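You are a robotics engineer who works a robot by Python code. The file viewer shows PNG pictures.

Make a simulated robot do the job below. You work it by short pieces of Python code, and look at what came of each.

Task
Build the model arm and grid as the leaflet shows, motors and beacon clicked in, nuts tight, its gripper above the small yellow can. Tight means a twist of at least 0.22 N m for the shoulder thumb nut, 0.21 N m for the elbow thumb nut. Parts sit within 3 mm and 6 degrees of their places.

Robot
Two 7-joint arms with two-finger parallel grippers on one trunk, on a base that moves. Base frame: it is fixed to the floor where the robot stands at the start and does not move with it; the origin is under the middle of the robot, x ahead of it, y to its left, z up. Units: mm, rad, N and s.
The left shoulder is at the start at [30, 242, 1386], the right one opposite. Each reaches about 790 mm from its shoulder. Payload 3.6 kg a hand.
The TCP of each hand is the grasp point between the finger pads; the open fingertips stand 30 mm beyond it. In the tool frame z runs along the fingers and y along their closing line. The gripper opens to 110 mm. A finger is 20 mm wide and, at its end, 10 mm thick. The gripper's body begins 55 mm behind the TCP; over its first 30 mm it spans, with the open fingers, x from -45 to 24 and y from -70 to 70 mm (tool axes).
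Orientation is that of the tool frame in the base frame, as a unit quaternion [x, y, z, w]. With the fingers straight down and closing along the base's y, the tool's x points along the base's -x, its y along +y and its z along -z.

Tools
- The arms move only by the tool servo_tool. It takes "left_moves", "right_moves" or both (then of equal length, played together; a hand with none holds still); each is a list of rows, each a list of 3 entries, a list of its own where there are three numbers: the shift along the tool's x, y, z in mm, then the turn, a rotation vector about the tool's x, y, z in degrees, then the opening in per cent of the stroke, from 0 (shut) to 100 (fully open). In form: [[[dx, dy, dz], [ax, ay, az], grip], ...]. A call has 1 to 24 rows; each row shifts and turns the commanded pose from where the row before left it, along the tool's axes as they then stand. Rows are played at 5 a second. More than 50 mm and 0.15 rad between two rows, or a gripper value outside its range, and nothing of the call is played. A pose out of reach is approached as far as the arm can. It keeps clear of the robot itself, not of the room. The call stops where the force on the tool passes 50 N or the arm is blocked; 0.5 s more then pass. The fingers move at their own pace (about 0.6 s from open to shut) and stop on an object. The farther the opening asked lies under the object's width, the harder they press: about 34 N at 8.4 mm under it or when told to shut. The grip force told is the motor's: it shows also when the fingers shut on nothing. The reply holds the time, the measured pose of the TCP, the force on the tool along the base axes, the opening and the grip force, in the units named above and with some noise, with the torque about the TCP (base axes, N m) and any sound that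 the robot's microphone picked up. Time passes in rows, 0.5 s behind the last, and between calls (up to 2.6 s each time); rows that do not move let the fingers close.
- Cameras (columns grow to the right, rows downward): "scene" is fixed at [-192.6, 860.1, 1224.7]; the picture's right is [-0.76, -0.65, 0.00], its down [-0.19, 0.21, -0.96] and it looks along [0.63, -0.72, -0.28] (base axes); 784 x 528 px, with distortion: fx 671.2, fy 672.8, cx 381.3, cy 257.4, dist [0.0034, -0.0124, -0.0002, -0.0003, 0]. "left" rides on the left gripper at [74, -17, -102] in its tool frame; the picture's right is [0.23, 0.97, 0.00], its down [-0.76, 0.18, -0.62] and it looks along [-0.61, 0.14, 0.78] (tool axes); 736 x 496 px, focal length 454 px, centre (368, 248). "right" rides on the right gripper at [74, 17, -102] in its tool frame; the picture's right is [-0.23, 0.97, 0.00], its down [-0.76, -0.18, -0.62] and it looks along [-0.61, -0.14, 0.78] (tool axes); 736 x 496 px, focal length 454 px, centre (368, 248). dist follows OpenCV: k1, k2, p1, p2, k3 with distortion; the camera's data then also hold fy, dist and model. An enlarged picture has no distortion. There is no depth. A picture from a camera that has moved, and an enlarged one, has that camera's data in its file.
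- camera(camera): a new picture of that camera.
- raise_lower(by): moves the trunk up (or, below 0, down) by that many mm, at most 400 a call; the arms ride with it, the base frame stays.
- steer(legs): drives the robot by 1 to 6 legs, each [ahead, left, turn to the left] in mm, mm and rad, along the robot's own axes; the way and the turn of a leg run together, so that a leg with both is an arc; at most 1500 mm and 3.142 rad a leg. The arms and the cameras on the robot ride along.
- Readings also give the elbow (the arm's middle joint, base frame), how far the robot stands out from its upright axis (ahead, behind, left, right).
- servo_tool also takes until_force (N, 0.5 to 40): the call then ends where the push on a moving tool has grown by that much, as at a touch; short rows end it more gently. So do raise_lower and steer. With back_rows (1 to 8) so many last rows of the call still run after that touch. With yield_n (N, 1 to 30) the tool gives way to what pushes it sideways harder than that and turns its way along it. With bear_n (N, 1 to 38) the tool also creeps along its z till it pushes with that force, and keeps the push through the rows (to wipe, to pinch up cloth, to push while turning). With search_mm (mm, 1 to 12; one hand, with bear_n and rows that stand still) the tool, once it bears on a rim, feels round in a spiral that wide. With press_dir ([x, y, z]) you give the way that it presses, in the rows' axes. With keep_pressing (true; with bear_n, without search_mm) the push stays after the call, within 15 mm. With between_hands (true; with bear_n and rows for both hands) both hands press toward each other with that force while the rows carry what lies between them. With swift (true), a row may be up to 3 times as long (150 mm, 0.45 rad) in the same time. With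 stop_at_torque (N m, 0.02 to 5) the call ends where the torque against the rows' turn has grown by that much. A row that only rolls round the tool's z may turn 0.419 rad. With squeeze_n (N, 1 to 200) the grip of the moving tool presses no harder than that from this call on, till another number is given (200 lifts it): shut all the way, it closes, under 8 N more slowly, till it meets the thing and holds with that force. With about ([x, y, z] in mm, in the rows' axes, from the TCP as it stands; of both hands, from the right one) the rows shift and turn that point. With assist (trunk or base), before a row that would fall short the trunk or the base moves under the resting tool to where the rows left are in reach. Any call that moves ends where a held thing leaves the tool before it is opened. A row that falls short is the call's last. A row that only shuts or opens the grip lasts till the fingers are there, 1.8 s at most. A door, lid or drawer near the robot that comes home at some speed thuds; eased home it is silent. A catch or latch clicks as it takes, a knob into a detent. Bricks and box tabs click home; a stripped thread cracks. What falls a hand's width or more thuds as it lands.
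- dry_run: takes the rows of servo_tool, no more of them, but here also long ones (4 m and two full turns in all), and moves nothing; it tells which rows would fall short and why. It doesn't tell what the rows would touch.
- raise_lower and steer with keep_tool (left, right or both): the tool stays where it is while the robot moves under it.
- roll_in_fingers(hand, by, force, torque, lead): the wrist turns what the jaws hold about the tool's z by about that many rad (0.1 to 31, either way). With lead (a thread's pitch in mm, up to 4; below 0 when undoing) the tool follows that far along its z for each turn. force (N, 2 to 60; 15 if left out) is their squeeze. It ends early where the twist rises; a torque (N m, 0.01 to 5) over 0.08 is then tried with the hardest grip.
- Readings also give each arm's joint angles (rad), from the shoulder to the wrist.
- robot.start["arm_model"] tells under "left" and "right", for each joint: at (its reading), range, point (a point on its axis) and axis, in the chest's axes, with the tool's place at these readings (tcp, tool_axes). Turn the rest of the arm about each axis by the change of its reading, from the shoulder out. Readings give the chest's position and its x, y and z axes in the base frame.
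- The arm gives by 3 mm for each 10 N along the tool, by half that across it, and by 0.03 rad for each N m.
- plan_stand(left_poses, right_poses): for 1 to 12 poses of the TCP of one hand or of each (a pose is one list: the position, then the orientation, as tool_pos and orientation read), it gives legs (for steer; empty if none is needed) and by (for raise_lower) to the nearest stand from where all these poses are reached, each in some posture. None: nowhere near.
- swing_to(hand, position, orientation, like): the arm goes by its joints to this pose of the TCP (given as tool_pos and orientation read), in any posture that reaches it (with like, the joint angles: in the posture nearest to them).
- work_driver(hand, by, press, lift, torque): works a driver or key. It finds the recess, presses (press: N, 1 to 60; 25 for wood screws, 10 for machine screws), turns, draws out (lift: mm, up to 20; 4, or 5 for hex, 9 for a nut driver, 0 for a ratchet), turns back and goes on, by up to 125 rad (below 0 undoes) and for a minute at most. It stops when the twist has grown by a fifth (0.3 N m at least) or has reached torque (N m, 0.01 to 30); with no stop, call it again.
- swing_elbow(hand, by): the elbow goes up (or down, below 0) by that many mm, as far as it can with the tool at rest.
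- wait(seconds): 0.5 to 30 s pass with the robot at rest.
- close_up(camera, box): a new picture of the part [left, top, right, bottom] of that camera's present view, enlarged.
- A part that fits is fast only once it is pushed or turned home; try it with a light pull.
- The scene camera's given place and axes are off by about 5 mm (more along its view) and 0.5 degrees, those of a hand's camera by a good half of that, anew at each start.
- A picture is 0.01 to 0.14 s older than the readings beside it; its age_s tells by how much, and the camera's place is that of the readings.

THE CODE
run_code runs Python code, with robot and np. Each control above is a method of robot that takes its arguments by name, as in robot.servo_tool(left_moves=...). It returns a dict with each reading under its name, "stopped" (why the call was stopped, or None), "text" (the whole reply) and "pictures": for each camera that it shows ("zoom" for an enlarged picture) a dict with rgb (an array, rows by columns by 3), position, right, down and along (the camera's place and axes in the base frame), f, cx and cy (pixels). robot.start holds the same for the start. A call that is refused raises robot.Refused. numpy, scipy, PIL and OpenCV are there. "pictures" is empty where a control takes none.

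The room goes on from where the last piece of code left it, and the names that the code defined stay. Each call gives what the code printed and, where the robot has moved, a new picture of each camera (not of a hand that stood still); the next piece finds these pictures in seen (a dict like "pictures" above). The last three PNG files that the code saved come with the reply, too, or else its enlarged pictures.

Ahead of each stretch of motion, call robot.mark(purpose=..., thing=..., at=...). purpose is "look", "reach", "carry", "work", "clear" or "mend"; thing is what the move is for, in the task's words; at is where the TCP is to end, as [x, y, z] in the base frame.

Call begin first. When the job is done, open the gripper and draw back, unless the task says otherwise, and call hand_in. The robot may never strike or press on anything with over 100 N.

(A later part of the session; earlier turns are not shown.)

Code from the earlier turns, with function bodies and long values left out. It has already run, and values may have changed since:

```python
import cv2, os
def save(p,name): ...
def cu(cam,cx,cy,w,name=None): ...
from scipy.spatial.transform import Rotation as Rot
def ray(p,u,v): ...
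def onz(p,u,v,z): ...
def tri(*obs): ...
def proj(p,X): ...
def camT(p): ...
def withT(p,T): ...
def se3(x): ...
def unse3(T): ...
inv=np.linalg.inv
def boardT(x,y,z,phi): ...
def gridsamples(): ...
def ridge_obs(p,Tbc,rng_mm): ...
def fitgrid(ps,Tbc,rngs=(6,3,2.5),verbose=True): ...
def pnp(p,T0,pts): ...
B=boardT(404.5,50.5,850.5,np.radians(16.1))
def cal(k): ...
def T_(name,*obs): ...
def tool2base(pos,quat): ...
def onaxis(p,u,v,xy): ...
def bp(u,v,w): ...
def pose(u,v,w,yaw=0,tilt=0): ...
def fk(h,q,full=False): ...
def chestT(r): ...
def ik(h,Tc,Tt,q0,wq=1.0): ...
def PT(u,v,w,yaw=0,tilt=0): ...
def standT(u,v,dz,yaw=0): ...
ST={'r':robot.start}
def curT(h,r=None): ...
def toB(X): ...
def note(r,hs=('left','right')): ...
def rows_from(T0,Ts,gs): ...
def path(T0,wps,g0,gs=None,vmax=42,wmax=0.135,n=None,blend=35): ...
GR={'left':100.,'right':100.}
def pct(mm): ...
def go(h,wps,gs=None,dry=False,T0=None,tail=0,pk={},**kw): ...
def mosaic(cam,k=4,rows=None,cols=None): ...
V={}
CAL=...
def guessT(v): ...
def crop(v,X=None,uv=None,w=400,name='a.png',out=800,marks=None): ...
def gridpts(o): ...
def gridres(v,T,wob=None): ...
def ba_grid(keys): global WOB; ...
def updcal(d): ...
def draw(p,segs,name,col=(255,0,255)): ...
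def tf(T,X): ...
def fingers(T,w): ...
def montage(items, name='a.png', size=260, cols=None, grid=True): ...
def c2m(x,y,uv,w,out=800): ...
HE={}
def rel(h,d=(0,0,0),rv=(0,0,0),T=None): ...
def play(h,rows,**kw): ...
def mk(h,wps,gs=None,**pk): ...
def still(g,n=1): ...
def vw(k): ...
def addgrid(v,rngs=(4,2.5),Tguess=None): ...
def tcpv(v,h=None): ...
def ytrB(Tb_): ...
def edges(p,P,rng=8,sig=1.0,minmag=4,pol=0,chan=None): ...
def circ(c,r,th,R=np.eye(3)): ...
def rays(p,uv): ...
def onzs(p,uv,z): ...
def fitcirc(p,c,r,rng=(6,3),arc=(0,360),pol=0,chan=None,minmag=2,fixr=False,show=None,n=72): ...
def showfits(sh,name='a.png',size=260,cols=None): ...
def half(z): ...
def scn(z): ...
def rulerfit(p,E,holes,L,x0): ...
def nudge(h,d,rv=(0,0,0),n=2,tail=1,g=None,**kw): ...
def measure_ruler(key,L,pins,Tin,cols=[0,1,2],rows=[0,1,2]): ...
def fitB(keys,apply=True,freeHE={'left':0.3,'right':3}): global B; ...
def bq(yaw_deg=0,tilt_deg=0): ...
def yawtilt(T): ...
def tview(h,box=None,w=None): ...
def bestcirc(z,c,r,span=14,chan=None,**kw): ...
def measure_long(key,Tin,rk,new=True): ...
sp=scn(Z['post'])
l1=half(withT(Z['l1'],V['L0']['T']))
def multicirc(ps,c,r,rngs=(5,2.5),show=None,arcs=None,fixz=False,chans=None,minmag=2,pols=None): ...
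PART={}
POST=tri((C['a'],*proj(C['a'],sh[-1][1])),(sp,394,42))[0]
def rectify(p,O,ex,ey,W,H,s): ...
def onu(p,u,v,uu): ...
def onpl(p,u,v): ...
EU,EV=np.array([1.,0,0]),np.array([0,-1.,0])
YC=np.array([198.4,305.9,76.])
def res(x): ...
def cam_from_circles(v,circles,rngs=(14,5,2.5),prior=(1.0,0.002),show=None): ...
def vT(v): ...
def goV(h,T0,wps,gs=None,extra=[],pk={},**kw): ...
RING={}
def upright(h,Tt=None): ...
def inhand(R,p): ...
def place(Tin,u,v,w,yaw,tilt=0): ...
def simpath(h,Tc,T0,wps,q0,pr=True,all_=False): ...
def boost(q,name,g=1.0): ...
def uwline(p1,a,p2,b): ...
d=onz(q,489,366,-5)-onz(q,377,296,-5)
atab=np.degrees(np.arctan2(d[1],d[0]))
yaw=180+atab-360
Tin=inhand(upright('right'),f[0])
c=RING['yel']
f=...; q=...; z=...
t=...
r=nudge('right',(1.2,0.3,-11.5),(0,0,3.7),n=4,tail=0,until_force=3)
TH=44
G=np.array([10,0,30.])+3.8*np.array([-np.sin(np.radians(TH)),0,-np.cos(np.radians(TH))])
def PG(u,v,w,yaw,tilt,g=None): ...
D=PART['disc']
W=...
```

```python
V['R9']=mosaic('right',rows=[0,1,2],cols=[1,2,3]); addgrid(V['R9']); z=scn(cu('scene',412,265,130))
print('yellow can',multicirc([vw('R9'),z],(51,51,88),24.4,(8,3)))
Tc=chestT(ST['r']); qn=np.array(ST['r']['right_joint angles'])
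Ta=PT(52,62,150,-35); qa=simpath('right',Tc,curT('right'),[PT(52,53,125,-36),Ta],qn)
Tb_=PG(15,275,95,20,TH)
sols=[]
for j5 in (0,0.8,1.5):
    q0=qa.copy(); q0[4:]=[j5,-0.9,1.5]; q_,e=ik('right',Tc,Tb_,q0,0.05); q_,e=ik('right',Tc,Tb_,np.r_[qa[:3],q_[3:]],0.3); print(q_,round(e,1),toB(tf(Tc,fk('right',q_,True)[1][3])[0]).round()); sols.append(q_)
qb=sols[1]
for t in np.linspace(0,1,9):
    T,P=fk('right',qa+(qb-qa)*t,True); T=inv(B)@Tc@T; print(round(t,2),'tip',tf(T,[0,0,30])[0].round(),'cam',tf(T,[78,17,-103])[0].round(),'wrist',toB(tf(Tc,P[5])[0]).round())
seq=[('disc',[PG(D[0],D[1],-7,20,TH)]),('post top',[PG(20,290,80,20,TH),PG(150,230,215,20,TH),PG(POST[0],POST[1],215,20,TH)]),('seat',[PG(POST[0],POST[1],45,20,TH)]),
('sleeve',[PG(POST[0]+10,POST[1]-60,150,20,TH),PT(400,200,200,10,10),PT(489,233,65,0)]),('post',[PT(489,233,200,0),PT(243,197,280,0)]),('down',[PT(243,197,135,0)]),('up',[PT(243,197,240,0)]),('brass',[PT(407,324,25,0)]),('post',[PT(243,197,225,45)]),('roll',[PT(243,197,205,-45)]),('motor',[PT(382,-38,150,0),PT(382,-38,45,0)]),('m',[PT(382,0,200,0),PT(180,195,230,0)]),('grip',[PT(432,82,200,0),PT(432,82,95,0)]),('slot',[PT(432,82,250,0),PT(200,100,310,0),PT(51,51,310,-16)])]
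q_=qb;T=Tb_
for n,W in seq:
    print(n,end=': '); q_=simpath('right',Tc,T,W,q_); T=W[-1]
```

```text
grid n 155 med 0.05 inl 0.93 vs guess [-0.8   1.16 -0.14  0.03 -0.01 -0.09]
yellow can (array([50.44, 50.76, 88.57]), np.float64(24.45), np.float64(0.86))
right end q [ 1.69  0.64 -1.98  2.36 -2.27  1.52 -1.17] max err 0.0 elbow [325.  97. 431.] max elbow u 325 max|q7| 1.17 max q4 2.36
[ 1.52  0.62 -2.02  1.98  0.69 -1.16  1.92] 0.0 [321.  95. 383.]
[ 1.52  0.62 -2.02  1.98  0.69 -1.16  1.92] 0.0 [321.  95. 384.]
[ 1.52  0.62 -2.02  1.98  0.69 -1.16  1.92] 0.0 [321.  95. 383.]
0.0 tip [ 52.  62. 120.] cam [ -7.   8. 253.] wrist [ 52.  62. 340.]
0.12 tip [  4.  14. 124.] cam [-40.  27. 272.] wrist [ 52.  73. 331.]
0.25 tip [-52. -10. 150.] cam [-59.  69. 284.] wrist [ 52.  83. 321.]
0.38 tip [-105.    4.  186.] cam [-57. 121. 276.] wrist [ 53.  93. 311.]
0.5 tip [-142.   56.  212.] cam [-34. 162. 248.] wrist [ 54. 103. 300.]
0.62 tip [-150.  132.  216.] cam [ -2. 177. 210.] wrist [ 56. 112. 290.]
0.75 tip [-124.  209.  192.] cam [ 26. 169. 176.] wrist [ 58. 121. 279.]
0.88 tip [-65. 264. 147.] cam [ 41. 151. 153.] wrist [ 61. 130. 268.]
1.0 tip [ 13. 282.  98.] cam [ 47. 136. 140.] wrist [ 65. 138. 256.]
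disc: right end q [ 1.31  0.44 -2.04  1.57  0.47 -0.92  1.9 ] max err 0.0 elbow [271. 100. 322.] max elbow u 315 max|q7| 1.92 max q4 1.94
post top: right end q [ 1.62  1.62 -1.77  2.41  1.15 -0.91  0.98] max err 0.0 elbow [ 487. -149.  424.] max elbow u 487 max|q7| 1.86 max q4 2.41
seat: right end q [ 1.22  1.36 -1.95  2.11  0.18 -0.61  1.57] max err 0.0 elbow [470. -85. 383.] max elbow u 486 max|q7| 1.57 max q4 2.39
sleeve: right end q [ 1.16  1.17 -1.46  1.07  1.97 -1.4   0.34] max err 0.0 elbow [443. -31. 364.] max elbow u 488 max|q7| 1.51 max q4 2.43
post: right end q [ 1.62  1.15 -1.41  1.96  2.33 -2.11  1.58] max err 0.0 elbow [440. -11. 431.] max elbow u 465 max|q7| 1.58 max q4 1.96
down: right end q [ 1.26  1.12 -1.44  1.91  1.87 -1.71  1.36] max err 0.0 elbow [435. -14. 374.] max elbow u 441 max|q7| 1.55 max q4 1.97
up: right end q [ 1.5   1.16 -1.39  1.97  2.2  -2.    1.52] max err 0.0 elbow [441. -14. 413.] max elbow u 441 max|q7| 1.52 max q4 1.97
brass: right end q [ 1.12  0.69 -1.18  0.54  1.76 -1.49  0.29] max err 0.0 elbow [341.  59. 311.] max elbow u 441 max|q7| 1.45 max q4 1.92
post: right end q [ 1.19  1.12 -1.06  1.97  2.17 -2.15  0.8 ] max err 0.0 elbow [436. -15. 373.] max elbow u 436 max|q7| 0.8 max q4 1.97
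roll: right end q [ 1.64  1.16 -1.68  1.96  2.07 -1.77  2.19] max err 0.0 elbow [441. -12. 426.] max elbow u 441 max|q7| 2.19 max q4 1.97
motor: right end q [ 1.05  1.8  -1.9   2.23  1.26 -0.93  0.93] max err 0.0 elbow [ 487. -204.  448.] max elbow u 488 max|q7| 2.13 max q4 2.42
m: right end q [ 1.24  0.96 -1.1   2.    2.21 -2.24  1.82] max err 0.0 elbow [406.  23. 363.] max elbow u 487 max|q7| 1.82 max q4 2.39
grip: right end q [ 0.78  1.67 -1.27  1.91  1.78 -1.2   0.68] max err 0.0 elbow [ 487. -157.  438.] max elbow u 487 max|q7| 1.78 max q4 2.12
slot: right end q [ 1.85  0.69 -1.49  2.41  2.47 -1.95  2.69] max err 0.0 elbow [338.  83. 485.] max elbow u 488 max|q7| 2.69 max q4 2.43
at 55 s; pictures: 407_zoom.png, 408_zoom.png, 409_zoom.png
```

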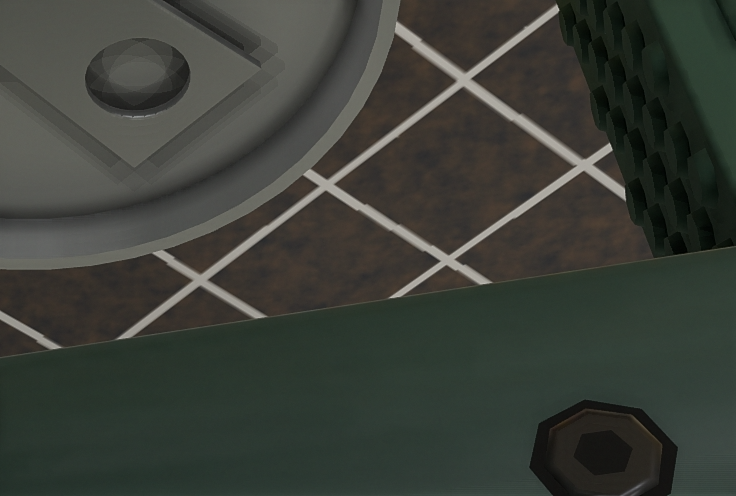

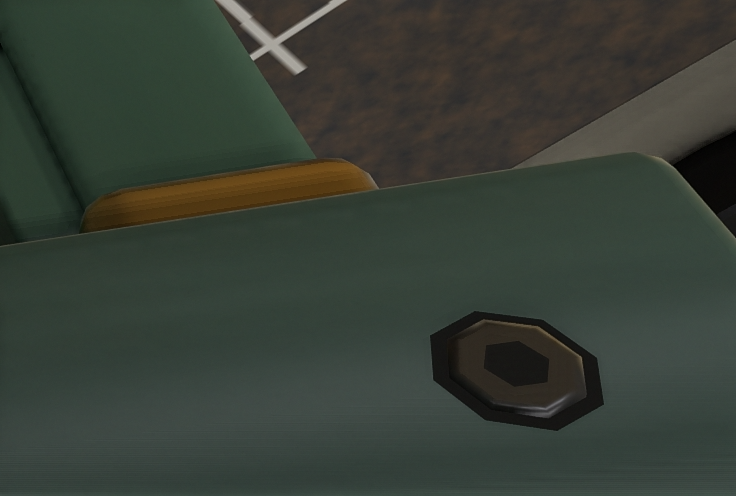

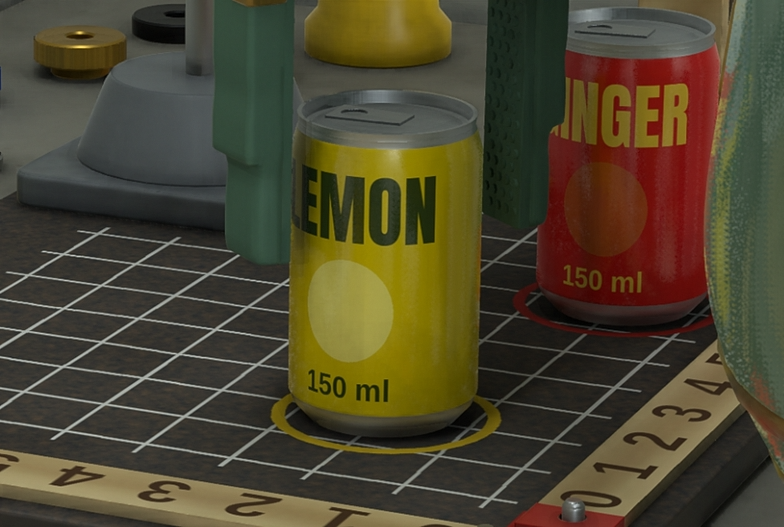

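```python
def handpts(T,w,h='right'):
    sy=17 if h=='right' else -15
    P=[[x,y,z] for x in(-10,10) for y in(-w/2-15,w/2+15) for z in(30,-50)]+[[x,y,z] for x in(-45,24) for y in(-62,62) for z in(-55,-100)]+[[85+a,sy+b,-112+c_] for a in(-22,22) for b in(-20,20) for c_ in(-22,22)]
    return tf(T,P)
LA=np.array([-75,341.7,250.7]); LN=np.array([0,-0.877,0.480])
def clear(P):
    d_leaf=np.hypot(np.maximum(P[:,0]+75,0),np.maximum((P-LA)@LN,0)); d_post=np.hypot(np.hypot(P[:,0]-242.4,P[:,1]-197.1),np.maximum(P[:,2]-191,0))
    rc=toB([*ST['r']['robot x, y, heading'][:2],0]); d_tor=np.hypot(P[:,0]-rc[0],P[:,1]-rc[1])-162
    d_can=min(np.hypot(np.maximum(np.hypot(P[:,0]-a,P[:,1]-b)-27,0),np.maximum(P[:,2]-88,0)).min() for a,b in[(51,51),(178,25)])
    return np.array([d_leaf.min(),d_post.min(),d_tor.min(),d_can])
for Ta,Tb_ in [(PT(55,75,150,-35),PG(55,255,115,20,TH)),(PT(60,110,150,-25,10),PG(50,255,105,20,TH)),(PT(60,150,150,-10,20),PG(45,255,100,20,TH)),(PT(60,170,150,0,25),PG(45,260,90,22,TH))]:
    qa=simpath('right',Tc,curT('right'),[PT(52,53,125,-36),Ta],qn)
    qb,e=ik('right',Tc,Tb_,np.r_[qa[:4],0.7,-1.1,1.9],0.3)
    cl=np.min([clear(handpts(inv(B)@Tc@fk('right',qa+(qb-qa)*t),72)) for t in np.linspace(0,1,25)],axis=0); print('   ',qb,round(e,1),'leaf/post/torso/can',cl.round())
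```

```text
right end q [ 1.7   0.65 -1.99  2.32 -2.24  1.5  -1.22] max err 0.0 elbow [328.  95. 434.] max elbow u 328 max|q7| 1.22 max q4 2.33
    [ 1.56  0.78 -2.03  2.13  0.69 -1.17  1.88] 0.0 leaf/post/torso/can [52. 96. 29. 33.]
right end q [ 1.8   0.57 -2.09  2.28 -2.35  1.5  -1.32] max err 0.0 elbow [308. 104. 458.] max elbow u 312 max|q7| 1.32 max q4 2.33
    [ 1.6   0.73 -2.11  2.11  0.65 -1.14  1.96] 0.0 leaf/post/torso/can [ 45. 101.  43.  23.]
right end q [ 1.92  0.49 -2.26  2.26 -2.47  1.36 -1.39] max err 0.0 elbow [287. 108. 491.] max elbow u 311 max|q7| 1.39 max q4 2.33
    [ 1.69  0.66 -2.24  2.1   0.61 -1.11  2.08] 0.0 leaf/post/torso/can [ 39. 106.  64.  10.]
right end q [ 2.01  0.45 -2.39  2.25 -2.56  1.2  -1.39] max err 0.0 elbow [277. 106. 513.] max elbow u 311 max|q7| 1.39 max q4 2.34
    [ 1.73  0.61 -2.33  2.06  0.53 -1.02  2.12] 0.0 leaf/post/torso/can [ 36. 103.  84.   1.]
at 55 s; pictures: none, as the robot has not moved
```

```python
Ta=PT(58,100,168,-28,5); Tb_=PG(52,255,115,20,TH)
go('right',[PT(52,53,128,-36),Ta],pk=dict(blend=20))
qa=np.array(ST['r']['right_joint angles']); Tc=chestT(ST['r'])
qb,e=ik('right',Tc,Tb_,np.r_[qa[:4],0.7,-1.1,1.9],0.3)
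cl=np.min([clear(handpts(inv(B)@Tc@fk('right',qa+(qb-qa)*t),72)) for t in np.linspace(0,1,25)],axis=0); print(qb,e,cl.round())
if cl.min()>25:
    robot.mark(purpose='reach',thing='large black disc',at=PG(D[0],D[1],-7,20,TH)[:3,3].tolist())
    r=note(robot.swing_to(hand='right',position=Tb_[:3,3].tolist(),orientation=Rot.from_matrix(Tb_[:3,:3]).as_quat().tolist(),like=qb.tolist()),('right',))
```

```text
t 56.0 stopped: None
 right uvw [ 61.25 100.63 169.13] ytr [-27.76   5.06   0.1 ] F [0.4, -0.2, -0.3] M [0.01, 0.02, 0.02] w 72.2 gf 0.1 
    elbow [314.  97. 481.] q [1.89, 0.595, -2.105, 2.302, -2.166, 1.415, -1.3]
   right joints allow a turn about the tool's z of : [4.887, -1.92]
[ 1.64  0.74 -2.13  2.13  0.67 -1.14  1.96] 6.616412517976355e-05 [50. 99. 48. 46.]
t 59.7 stopped: None
 right uvw [ 55.2  242.85 138.67] ytr [20.3  44.17 -0.33] F [0.5, -0.4, -0.6] M [-0.01, -0.01, -0.01] w 72.2 gf 0.1 
    elbow [358.  72. 403.] q [1.576, 0.763, -2.049, 2.131, 0.686, -1.169, 1.899]
at 60 s; pictures: scene, right
```

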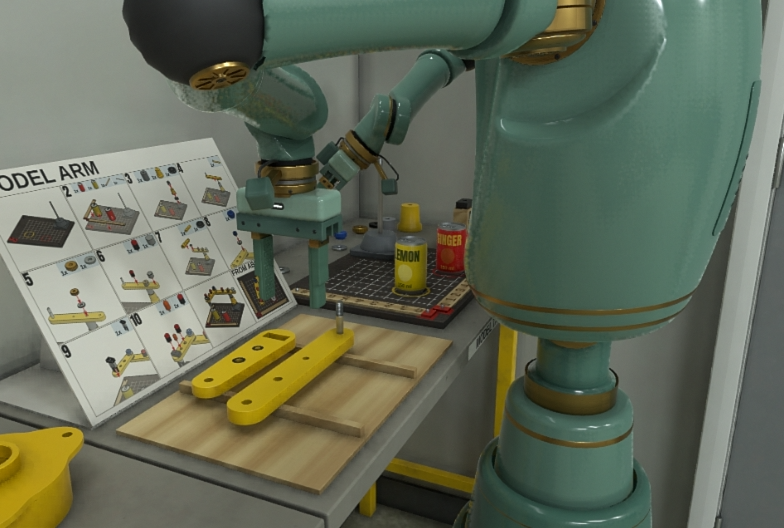

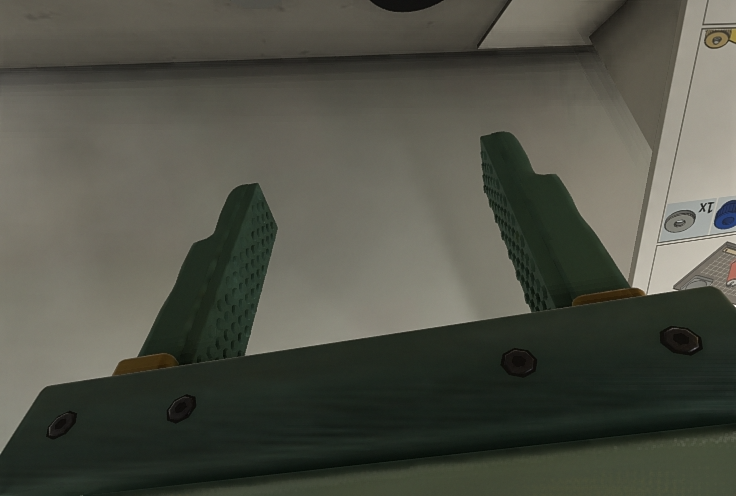

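```python
W=[PG(D[0]+3,D[1]-6,45,20,TH),PG(D[0],D[1],12,20,TH)]
print(clear(handpts(inv(B)@PG(D[0],D[1],-7,20,TH),72)))
go('right',W)
V['R10']=mosaic('right',rows=[0,1,2]); v=V['R10']; v['T']=guessT(v); sh=[]
q=vw('R10'); draw(crop(v,uv=(1470,620),w=1500,name=None),[circ(D,27.9,np.linspace(0,6.3,60)),circ(D,5.6,np.linspace(0,6.3,60)),circ(D-[0,0,10],28.7,np.linspace(3.3,6.5,60))],'a.png')
```

```text
[ 20.06 157.74 214.04  53.42]
t 61.2 stopped: None
 right uvw [  4.84 299.13  37.21] ytr [20.02 43.92  0.24] F [1.5, 0.7, -0.3] M [0.02, 0.01, -0.02] w 72.2 gf 0.0 
    elbow [279. 100. 336.] q [1.36, 0.471, -2.042, 1.635, 0.524, -0.949, 1.899]
   right joints allow a turn about the tool's z of : [2.618, -5.411]
at 61 s; pictures: scene, right, a.png
```

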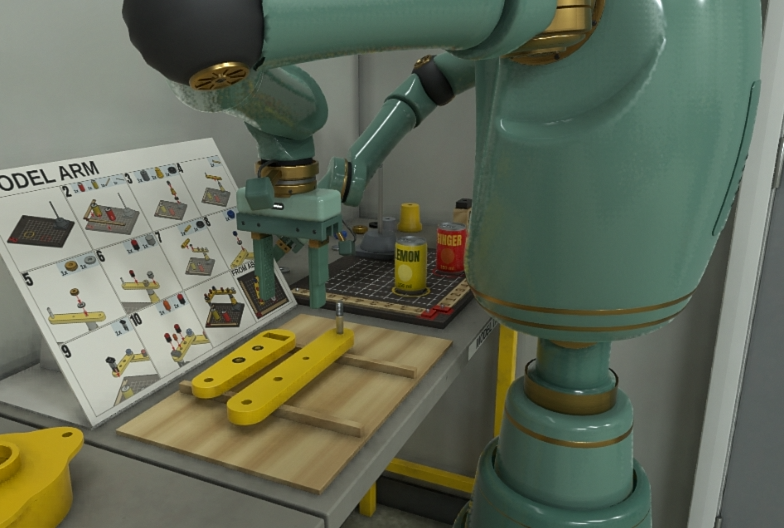

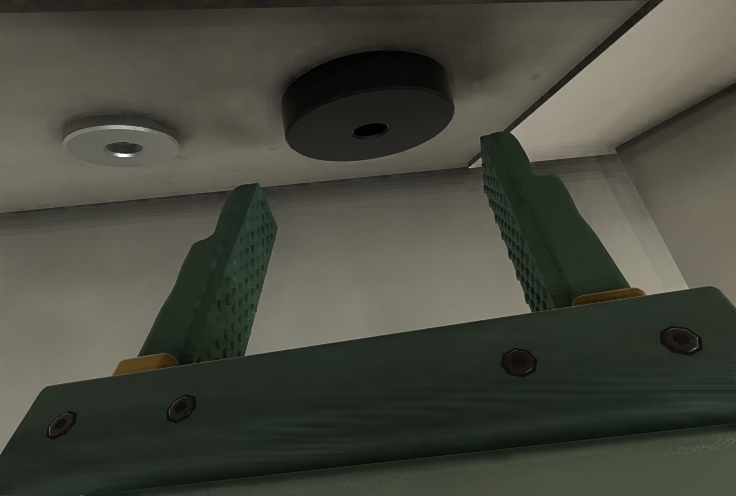

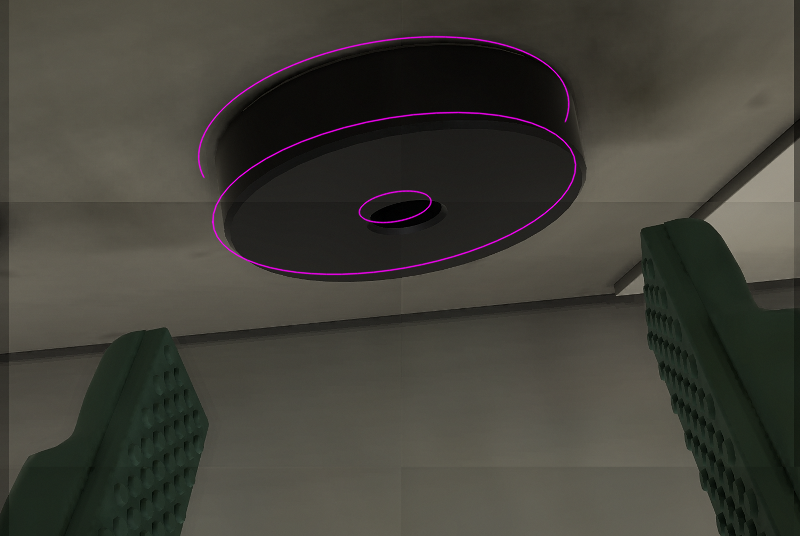

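```python
sh=[]
f=fitcirc(l1,D,27.9,(4,2),arc=(10,170)); print(f); D=f[0]
cam_from_circles(v,[(D,f[1],(35,185)),(PART['washB'],16.15,(10,150)),(D-[0,0,10],28.5,(215,355))],rngs=(28,10,4),show=sh,prior=(1.2,.002))
Tt=tcpv(v); print('G now',tf(Tt,G),ytrB(Tt),'apex',tf(Tt,[[10,36,30],[10,-36,30]]))
draw(crop(v,uv=(1150,500),w=2000,name=None),[circ(D,f[1],np.linspace(0,6.3,60)),circ(D,6.4,np.linspace(0,6.3,60)),circ(D-[0,0,10],28.5,np.linspace(3.3,6.5,60)),circ(PART['washB'],16.15,np.linspace(0,6.3,60)),circ(PART['washB']-[0,0,4.4],16.8,np.linspace(3.3,6.3,60))],'a.png')
```

```text
(array([ -2.08, 312.55,  -2.  ]), np.float64(27.85717621323498), np.float64(0.05854050249586955), 72)
cam fix [-1.3   0.3   0.19  0.55 -0.   -0.48] med 0.53
G now [[  1.03 312.86  11.65]] [20.28 43.24 -0.33] apex [[-32.75 300.48   7.7 ]
 [ 34.88 325.17   8.  ]]
at 61 s; pictures: a.png
```

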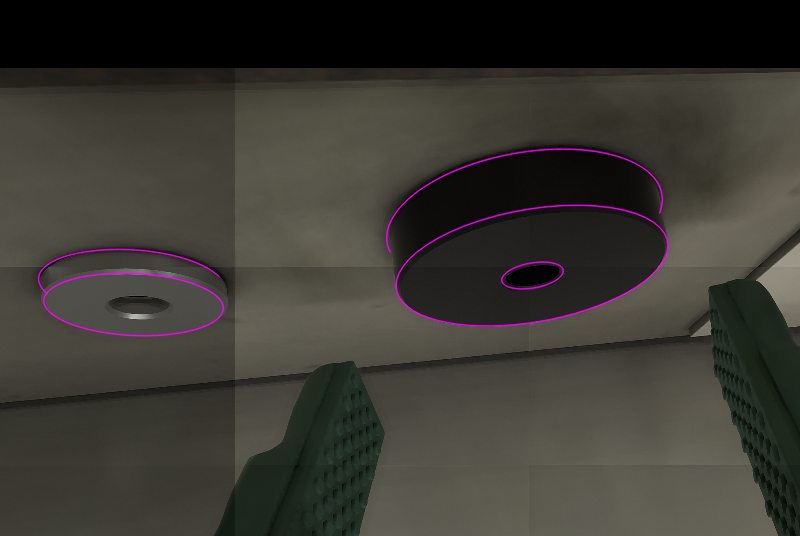

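```python
R_=(inv(B)@curT('right'))[:3,:3]
def rowsB(h,ds,g=None):
    R=(inv(B)@curT(h))[:3,:3]; return [[(R.T@np.array(d,float)).tolist(),[0,0,0],GR[h] if g is None else g] for d in ds]
r=play('right',rowsB('right',[(-2,-.2,-5),(-1.1,-.1,-5),(0,0,-5),(0,0,-3.4)])+still(GR['right']),until_force=7)
if not r['stopped']:
    r=play('right',still(pct(40),2))
    q=tview('right',(368,160,260)); Rl=upright('right'); Tin=inhand(Rl,G+Rl@[0,0,-5])
    ql=withT(q,inv(Tin)@HE['right']); sh=[]; print(fitcirc(ql,(0,0,0),27.86,(14,4),arc=(100,260),show=sh),bestcirc(ql,(0,0,0),6.4,span=14,show=sh,minmag=.5))
    draw(ql,[circ(s_[1],s_[2],np.linspace(0,6.3,50)) for s_ in sh],'a.png')
```

```text
t 62.5 stopped: None
 right uvw [  0.73 300.41  18.51] ytr [20.02 43.92  0.24] F [1.0, -0.5, -0.4] M [0.0, 0.02, 0.02] w 72.2 gf 0.0 
    elbow [271.  99. 321.] q [1.312, 0.443, -2.033, 1.573, 0.485, -0.923, 1.899]
   right joints allow a turn about the tool's z of : [2.618, -5.411]
t 63.3 stopped: None
 right uvw [  0.62 300.75  18.91] ytr [19.84 43.89  0.32] F [-0.4, -0.4, -0.1] M [-0.02, -0.03, -0.02] w 53.8 gf 33.9 
    elbow [274.  98. 323.] q [1.314, 0.443, -2.033, 1.573, 0.489, -0.923, 1.897]
   left_mean force : [-0.02, -0.14, -0.29]
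   right_mean force : [-0.23, -0.15, 0.1]
   right joints allow a turn about the tool's z of : [2.618, -5.411]
(array([2.14, 0.3 , 0.  ]), np.float64(26.81591592079945), np.float64(0.06654316864836396), 72) (array([2.24, 0.15, 0.  ]), np.float64(6.2807183395876445), np.float64(0.07851022097379215), 61)
at 63 s; pictures: scene, right, a.png
```

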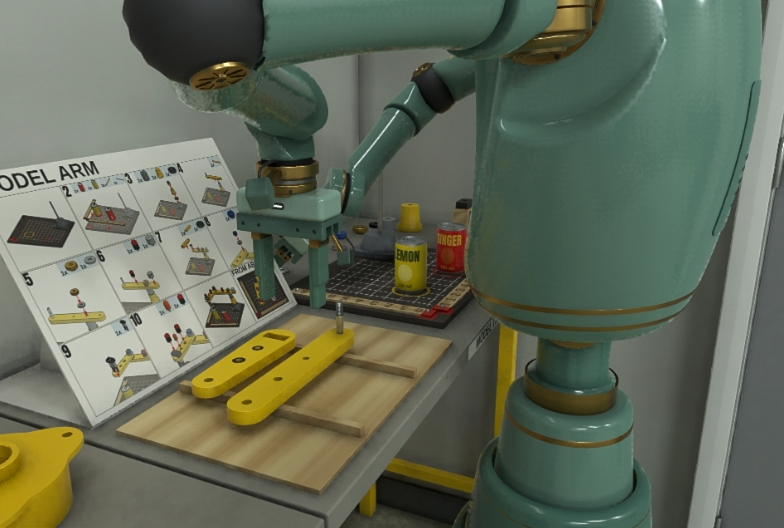

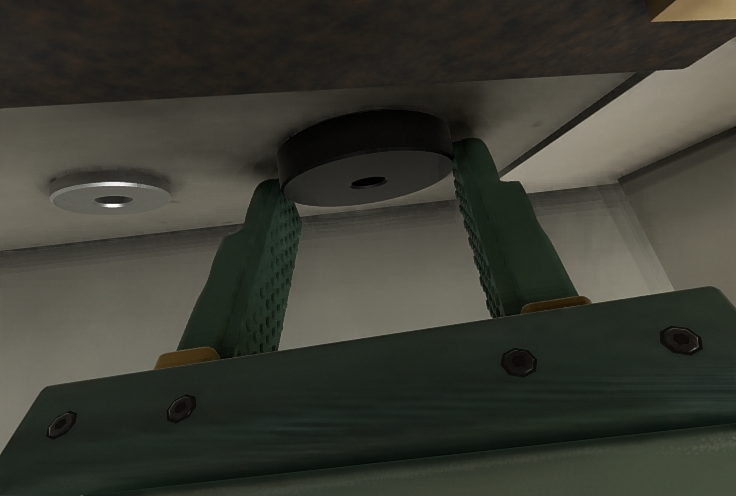

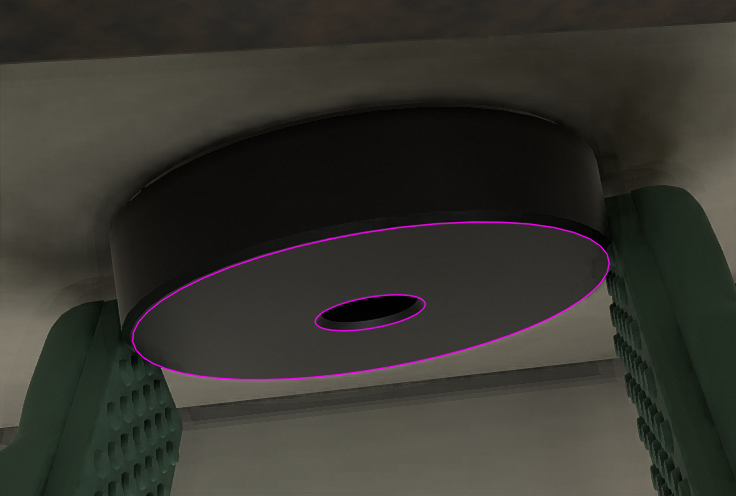

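```python
Tin=inhand(Rl,G+Rl@[1.2,0.2,-4.8])
W=[place(Tin,D[0]+5,D[1]-8,70,20),place(Tin,130,235,205,18),place(Tin,POST[0]-30,POST[1]+8,228,16),place(Tin,POST[0],POST[1],226,16),place(Tin,POST[0],POST[1],212,16)]
simpath('right',chestT(ST['r']),curT('right'),W,ST['r']['right_joint angles'])
r=go('right',W+[place(Tin,POST[0],POST[1],50,16)],dry=True)
if 'every row' in r['text']:
    robot.mark(purpose='carry',thing='large black disc',at=place(Tin,POST[0],POST[1],50,16)[:3,3].tolist())
    go('right',W,pk=dict(blend=22)); print(ST['r']['stands out'])
    z=scn(cu('scene',380,150,130,'a.png')); q=tview('right',(368,130,300)); save(q,'b.png')
```

```text
right end q [ 1.67  1.59 -1.86  2.42  1.06 -0.96  1.13] max err 0.0 elbow [ 486. -141.  423.] max elbow u 486 max|q7| 1.86 max q4 2.44
16 rows; every row is in reach
t 66.3 stopped: None
 right uvw [247.67 183.17 231.14] ytr [15.95 43.67  0.66] F [-0.6, 0.0, -2.2] M [-0.02, 0.01, 0.02] w 53.8 gf 33.9 
    elbow [ 484. -145.  418.] q [1.934, 1.606, -2.108, 2.424, 1.077, -0.967, 1.119]
   right joints allow a turn about the tool's z of : [1.745, -4.014]
[439.0, 324.0, 574.0, 621.0]
at 66 s; pictures: scene, right, a.png, b.png
```

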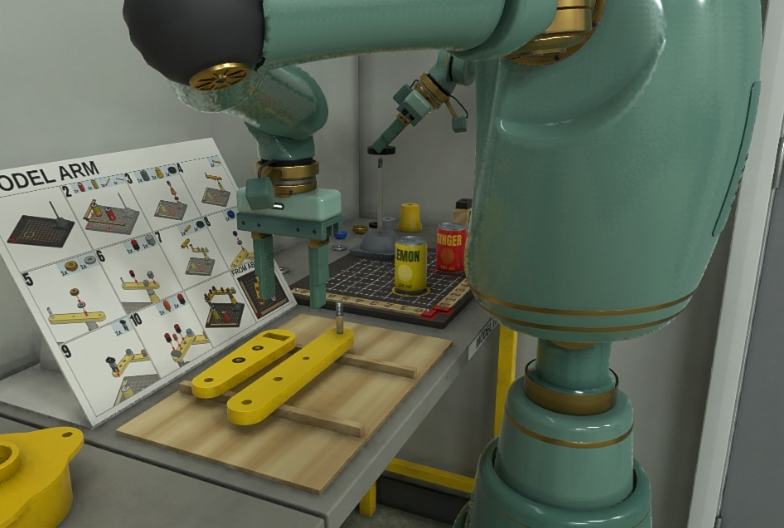

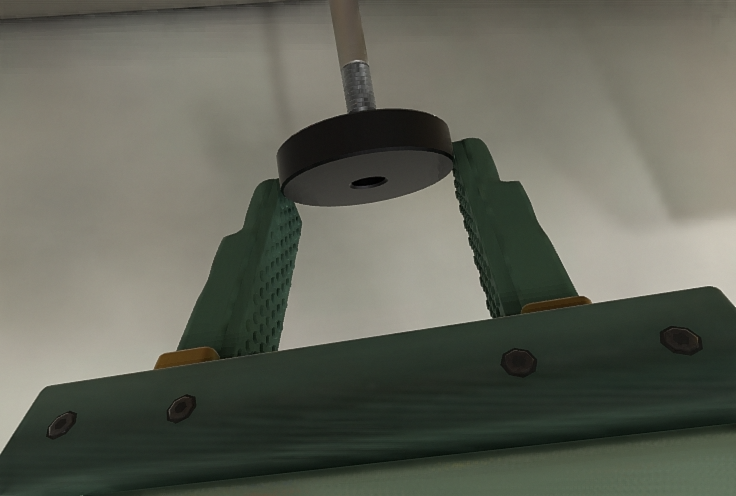

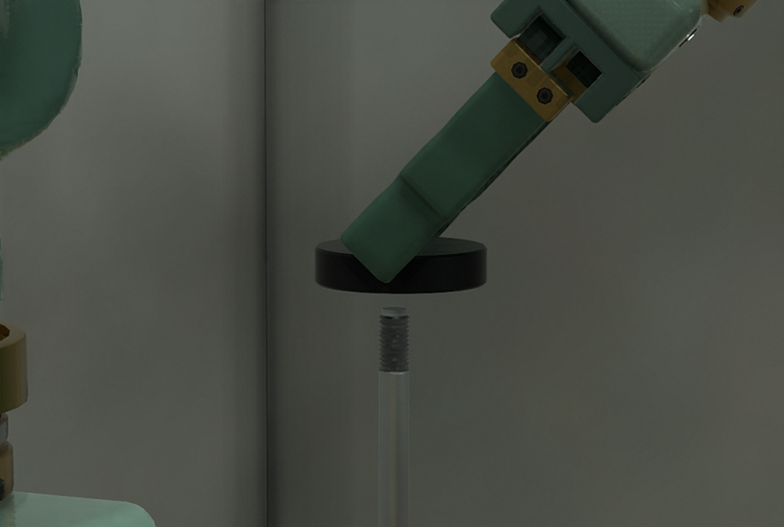

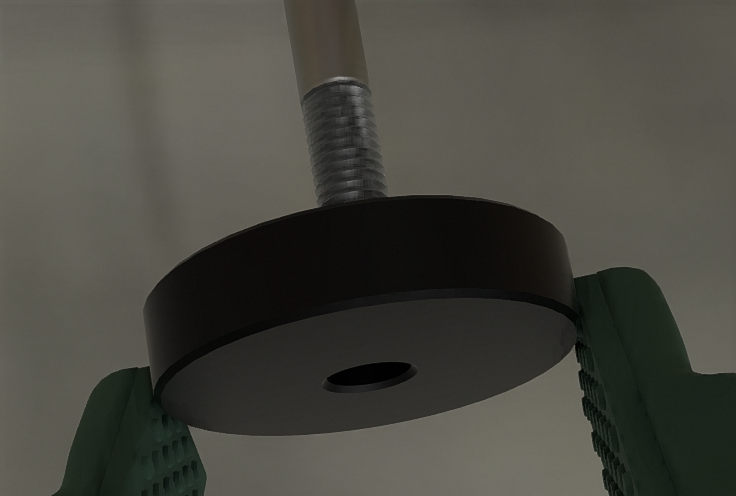

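```python
def cylsil(p,c,r,w0,w1,rng=14,n=14,sides=(-1,1),minmag=1.5,dbg=None,chan=None):
    """azimuth of a vertical cylinder's axis seen from p; returns (azimuth, half angle)"""
    o=np.array(p['position']); c=np.array(c[:2],float); d=c-o[:2]; L=np.linalg.norm(d); a0=np.arctan2(d[1],d[0]); ha=np.arcsin(r/L); A=[]
    for sg in sides:
        a=a0+sg*ha
        for rg in (rng,3):
            t=o[:2]+np.sqrt(L*L-r*r)*np.array([np.cos(a),np.sin(a)]); P=np.c_[np.tile(t,(n,1)),np.linspace(w0,w1,n)]
            e,_,_=edges(p,P,rg,minmag=minmag,chan=chan); _,dd=rays(p,e); aa=np.arctan2(dd[:,1],dd[:,0]); a=a+np.median((aa-a+np.pi)%(2*np.pi)-np.pi)
        if dbg is not None: dbg.append((p,e))
        A.append(a)
    if len(A)==1: return A[0]-sides[0]*ha,ha
    return (A[0]+A[1])/2,(A[1]-A[0])/2
def lateral(p,cA,rA,wA,cB,rB,wB,dbg=None,rng=(14,14),sidesA=(-1,1),sidesB=(-1,1),chanA=None,chanB=None):
    """sideways offset of axis A from axis B as seen by p: (unit vector, mm)"""
    a,ha=cylsil(p,cA,rA,*wA,rng=rng[0],dbg=dbg,sides=sidesA,chan=chanA); b,hb=cylsil(p,cB,rB,*wB,rng=rng[1],dbg=dbg,sides=sidesB,chan=chanB)
    L=np.linalg.norm(np.array(cB[:2])-np.array(p['position'])[:2]); print('   radii',round(L*np.sin(ha),2),round(L*np.sin(hb),2),'offset',round(L*(a-b),2),'az',round(np.degrees(b),1))
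    return np.array([-np.sin(b),np.cos(b)]),L*((a-b+np.pi)%(2*np.pi)-np.pi)
def solve2(*m): return np.linalg.lstsq(np.array([x[0] for x in m]),np.array([x[1] for x in m]),rcond=None)[0]
def dbgshow(dbg,name='a.png'):
    ims={}
    for p,e in dbg:
        im=ims.setdefault(id(p),np.clip(p['rgb']*1.5,0,255).astype(np.uint8))
        for b in e: cv2.circle(im,(int(b[0]*16),int(b[1]*16)),16,(255,0,255),-1,cv2.LINE_AA,4)
    save(np.hstack([cv2.resize(i,(600,404),interpolation=cv2.INTER_AREA) for i in ims.values()]),name)
def bview(h,box):
    """hand camera picture posed in the board frame by the readings"""
    z=half(cu(h,*box)); T=inv(B)@camT(z)@CAL[h]; T2=inv(B)@curT(h)@HE[h]; T[:3,3]=(T[:3,3]+T2[:3,3])/2
    return withT(z,T)
def toolB(q,h): return camT(q)@inv(HE[h])
def disc_offset():
    q=bview('right',(368,130,300)); Td=toolB(q,'right')@Tin; c=Td[:3,3]; dbg=[]; uv=proj(vw('S0'),c)/4; z=scn(cu('scene',uv[0],uv[1]+10,130))
    m1=lateral(z,c,28.2,(c[2]-9,c[2]-3),POST,4.8,(150,170),dbg); m2=lateral(q,c,28.2,(c[2]-9,c[2]-2),POST,4.8,(160,170),dbg,rng=(14,22)); dbgshow(dbg)
    off=solve2(m1,m2); print('disc top',c,ytrB(Td),'offset',off); return off,c
off,c=disc_offset()
```

```text
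radii 27.66 3.52 offset -3.81 az 24.8
   radii 28.29 4.91 offset -1.69 az 100.3
disc top [244.29 195.09 210.88] [16.07 -0.31  0.04] offset [ 2.29 -3.14]
at 66 s; pictures: a.png
```

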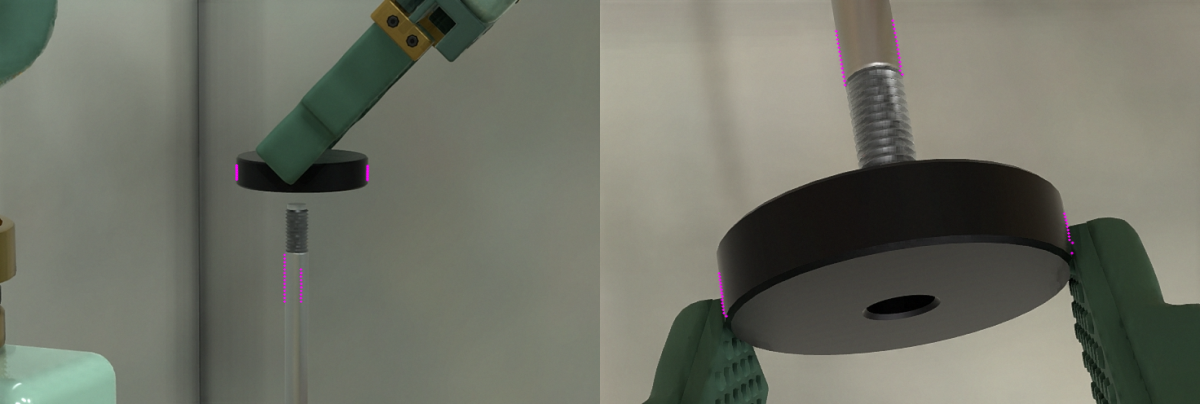

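```python
SCAM=V['S0']['T'][:3,3]
def azof(c): d=np.array(c[:2])-SCAM[:2]; return np.arctan2(d[1],d[0])
z=scn(cu('scene',380,160,130)); Lp=np.linalg.norm(POST[:2]-SCAM[:2])
for p_,w_ in [(z,(174,187)),(sp,(174,187)),(sp,(150,170)),(sp,(100,120)),(sp,(45,70))]:
    a,ha=cylsil(p_,POST,4.8,*w_,rng=4); print(w_,round((a-azof(POST))*Lp,2),round(ha*Lp,2))
def scene_lat(z,c,r,w,tgt,rng=14,dbg=None,sides=(-1,1),chan=None):
    a,ha=cylsil(z,c,r,*w,rng=rng,dbg=dbg,sides=sides,chan=chan); b=azof(tgt); L=np.linalg.norm(np.array(tgt[:2])-SCAM[:2]); print('   scene radius',round(L*ha,2),'offset',round(L*(a-b),2)); return np.array([-np.sin(b),np.cos(b)]),L*(a-b)
def disc_offset():
    q=bview('right',(368,130,300)); Td=toolB(q,'right')@Tin; c=Td[:3,3]; dbg=[]; uv=proj(vw('S0'),c)/4; z=scn(cu('scene',uv[0],uv[1]+10,130))
    m1=scene_lat(z,c,28,(c[2]-9,c[2]-3),POST,dbg=dbg); 
    ql=withT(q,camT(q)); f=fitcirc(q,c,27,(14,4),arc=(40,170)); print('   top face',f[:2])
    b,hb=cylsil(q,POST,4.85,c[2]-48,c[2]-40,rng=22,dbg=dbg); o=q['position']; d=f[0][:2]-o[:2]; L=np.linalg.norm(d); m2=(np.array([-np.sin(b),np.cos(b)]),L*(np.arctan2(d[1],d[0])-b)); print('   hand offset',m2[1],'post r',hb*L)
    dbgshow(dbg); off=solve2(m1,m2); print('disc top',c,ytrB(Td),'offset',off); return off,c
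off,c=disc_offset()
```

```text
(174, 187) -0.25 4.38
(174, 187) -0.23 4.42
(150, 170) -0.23 4.87
(100, 120) -0.23 4.87
(45, 70) -0.21 5.11
   scene radius 27.66 offset -2.35
   top face (array([244.5 , 194.02, 210.88]), np.float64(27.03033583166287))
   hand offset -1.5511067837272163 post r 4.800617046866184
disc top [244.29 195.09 210.88] [16.07 -0.31  0.04] offset [ 1.89 -1.72]
at 66 s; pictures: a.png
```

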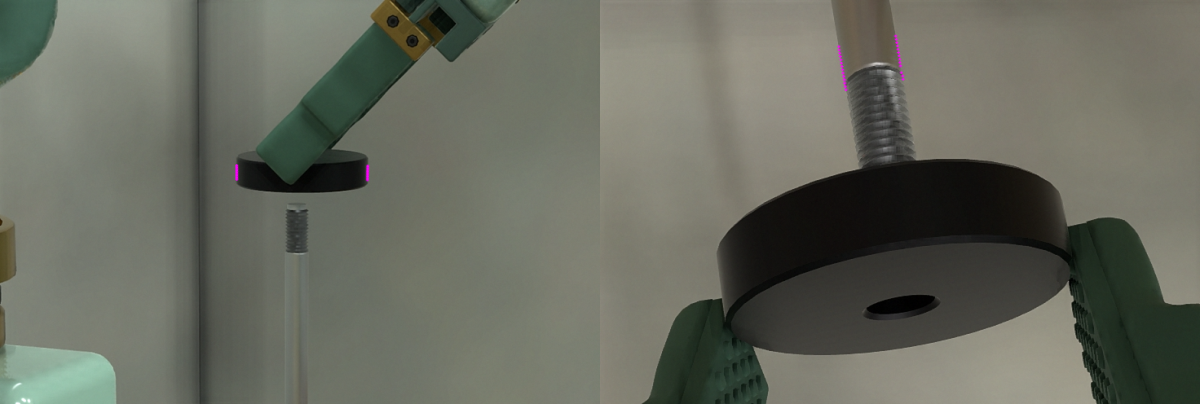

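```python
POST=np.array([242.54,196.9,190.6])
r=play('right',rowsB('right',[(-1.2,1.0,-1.5),(-0.65,0.5,-2.5)]+[(0,0,-4.5)]*5),until_force=8)
z=scn(cu('scene',380,165,130,'b.png'))
```

```text
t 68.2 stopped: None
 right uvw [244.42 184.2  205.94] ytr [15.95 43.67  0.66] F [-0.2, 0.3, -2.3] M [0.0, 0.0, 0.04] w 53.8 gf 33.6 
    elbow [ 482. -133.  417.] q [1.869, 1.564, -2.15, 2.395, 0.925, -0.899, 1.197]
   right joints allow a turn about the tool's z of : [1.745, -4.189]
at 68 s; pictures: scene, right, b.png
```

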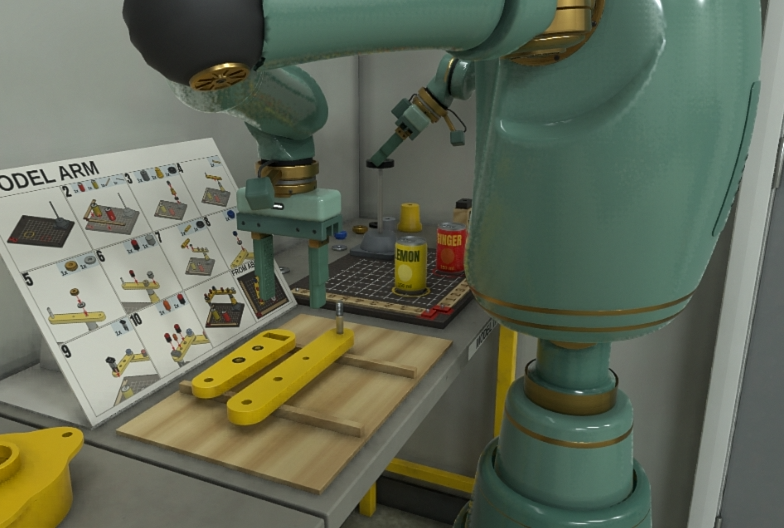

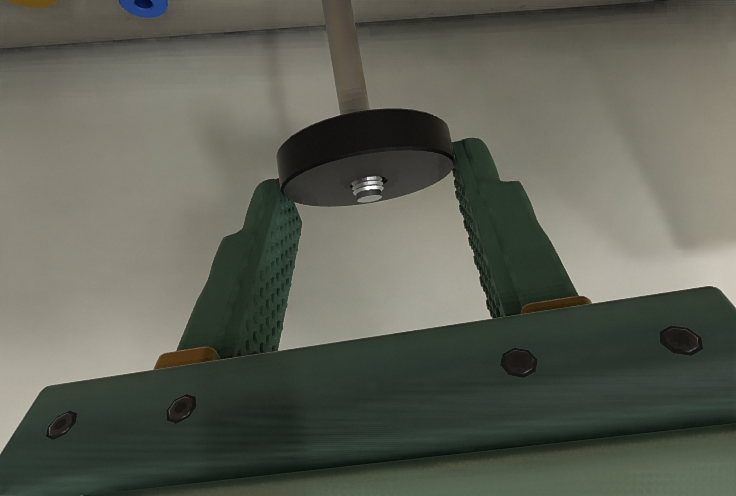

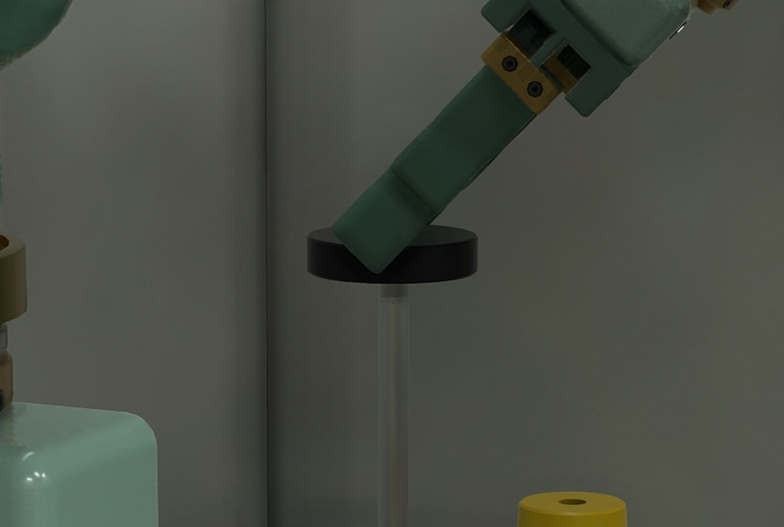

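```python
r=play('right',rowsB('right',[(0,0,-10)]*12+[(0,0,-4)]*4),until_force=10)
z=scn(cu('scene',380,225,130,'a.png'))
```

```text
t 74.1 stopped: None
 right uvw [243.34 185.46  71.05] ytr [16.08 43.71  0.34] F [-2.5, -1.5, 0.5] M [-0.03, 0.06, -0.01] w 53.8 gf 33.7 
    elbow [468. -71. 387.] q [1.361, 1.33, -2.107, 2.133, 0.175, -0.703, 1.714]
   right joints allow a turn about the tool's z of : [1.396, -4.887]
at 74 s; pictures: scene, right, a.png
```

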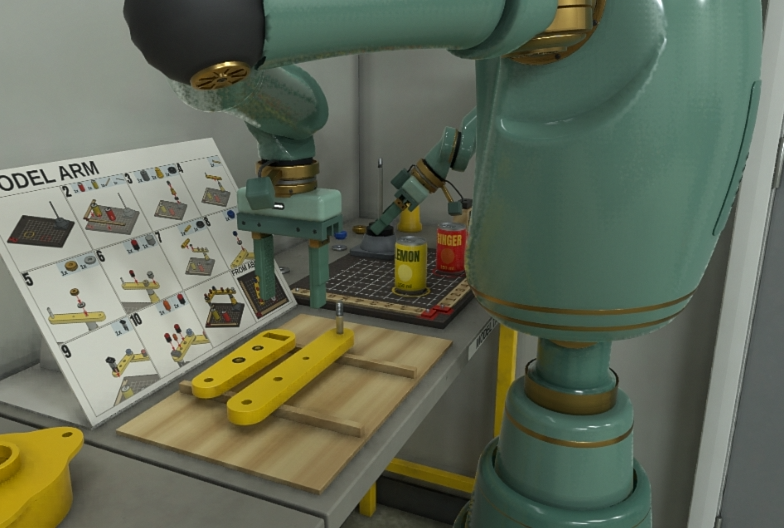

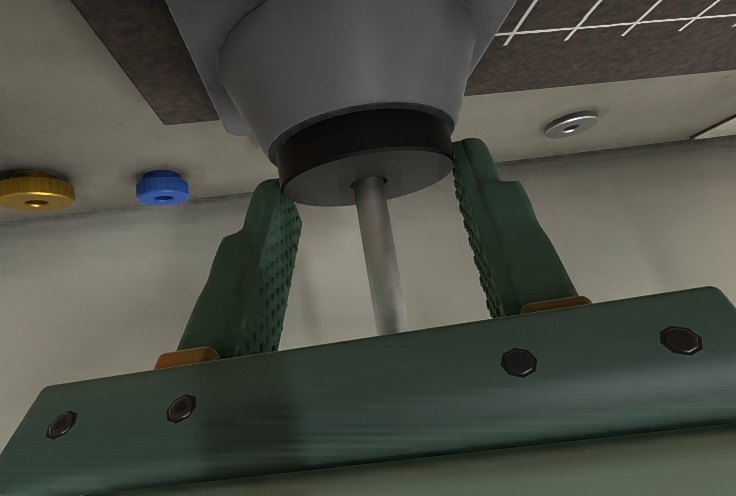

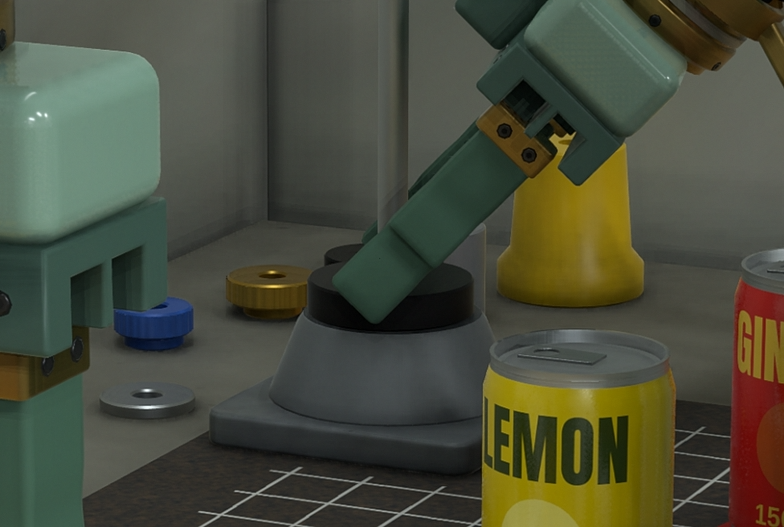

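```python
robot.mark(purpose='clear',thing='large black disc',at=PG(256,150,92,16,44)[:3,3].tolist())
play('right',still(pct(68),1))
S_=PART['sleeve']
W=[PG(256,150,92,16,44),PG(350,160,125,12,27),PT(465,222,135,5,4),PT(S_[0],S_[1],110,3),PT(S_[0],S_[1],69,3)]
simpath('right',chestT(ST['r']),curT('right'),W,ST['r']['right_joint angles'])
Ts,_=path(curT('right'),W,0,blend=22); print(np.min([clear(handpts(inv(B)@T,68)) for T in Ts[2:]],axis=0))
r=go('right',W,dry=True,pk=dict(blend=22))
if 'every row' in r['text']:
    robot.mark(purpose='reach',thing='yellow sleeve',at=bp(S_[0],S_[1],69).tolist())
    go('right',W,[pct(68),pct(60),pct(56),pct(56),pct(56)],pk=dict(blend=22)); print(ST['r']['stands out'])
    q=tview('right',(368,170,260)); sh=[]; f=bestcirc(q,(0,0,21),5.5,span=40,show=sh); print(f); f2=fitcirc(q,f[0],18.5,(20,4),arc=(100,260),show=sh); print(f2); draw(q,[circ(s_[1],s_[2],np.linspace(0,6.3,50)) for s_ in sh],'a.png')
    uv=proj(vw('S0'),S_)/4; z=scn(cu('scene',uv[0],uv[1],130)); draw(z,fingers(inv(B)@curT('right'),56),'b.png')
```

```text
t 75.3 stopped: None
 right uvw [243.35 185.87  70.75] ytr [16.08 43.71  0.34] F [-0.5, 0.2, -1.1] M [-0.01, -0.02, -0.04] w 67.6 gf 0.1 
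    elbow [468. -71. 387.] q [1.36, 1.33, -2.105, 2.131, 0.175, -0.7, 1.712]
   left_mean force : [-0.1, -0.08, 0.26]
   right_mean force : [-0.35, -0.4, -0.78]
   right joints allow a turn about the tool's z of : [1.396, -4.887]
right end q [ 1.34  1.18 -1.73  1.08  2.05 -1.32  0.26] max err 0.0 elbow [444. -25. 381.] max elbow u 488 max|q7| 1.68 max q4 2.32
[321.47  43.33 251.37  84.64]
11 rows; every row is in reach
t 77.9 stopped: None
 right uvw [492.95 232.3   69.72] ytr [2.84 0.17 0.24] F [0.9, 0.5, -0.2] M [0.01, 0.0, 0.0] w 55.9 gf 0.1 
    elbow [446. -24. 384.] q [1.398, 1.175, -1.829, 1.072, 2.094, -1.292, 0.232]
   right joints allow a turn about the tool's z of : [2.793, -3.316]
[488.0, 324.0, 574.0, 637.0]
(array([-0.66,  4.8 , 21.  ]), np.float64(5.526689232415278), np.float64(0.05238459439663729), 72)
(array([-0.08,  4.88, 21.  ]), np.float64(20.597048682751392), np.float64(0.11604642199966315), 66)
at 78 s; pictures: scene, right, a.png, b.png
```

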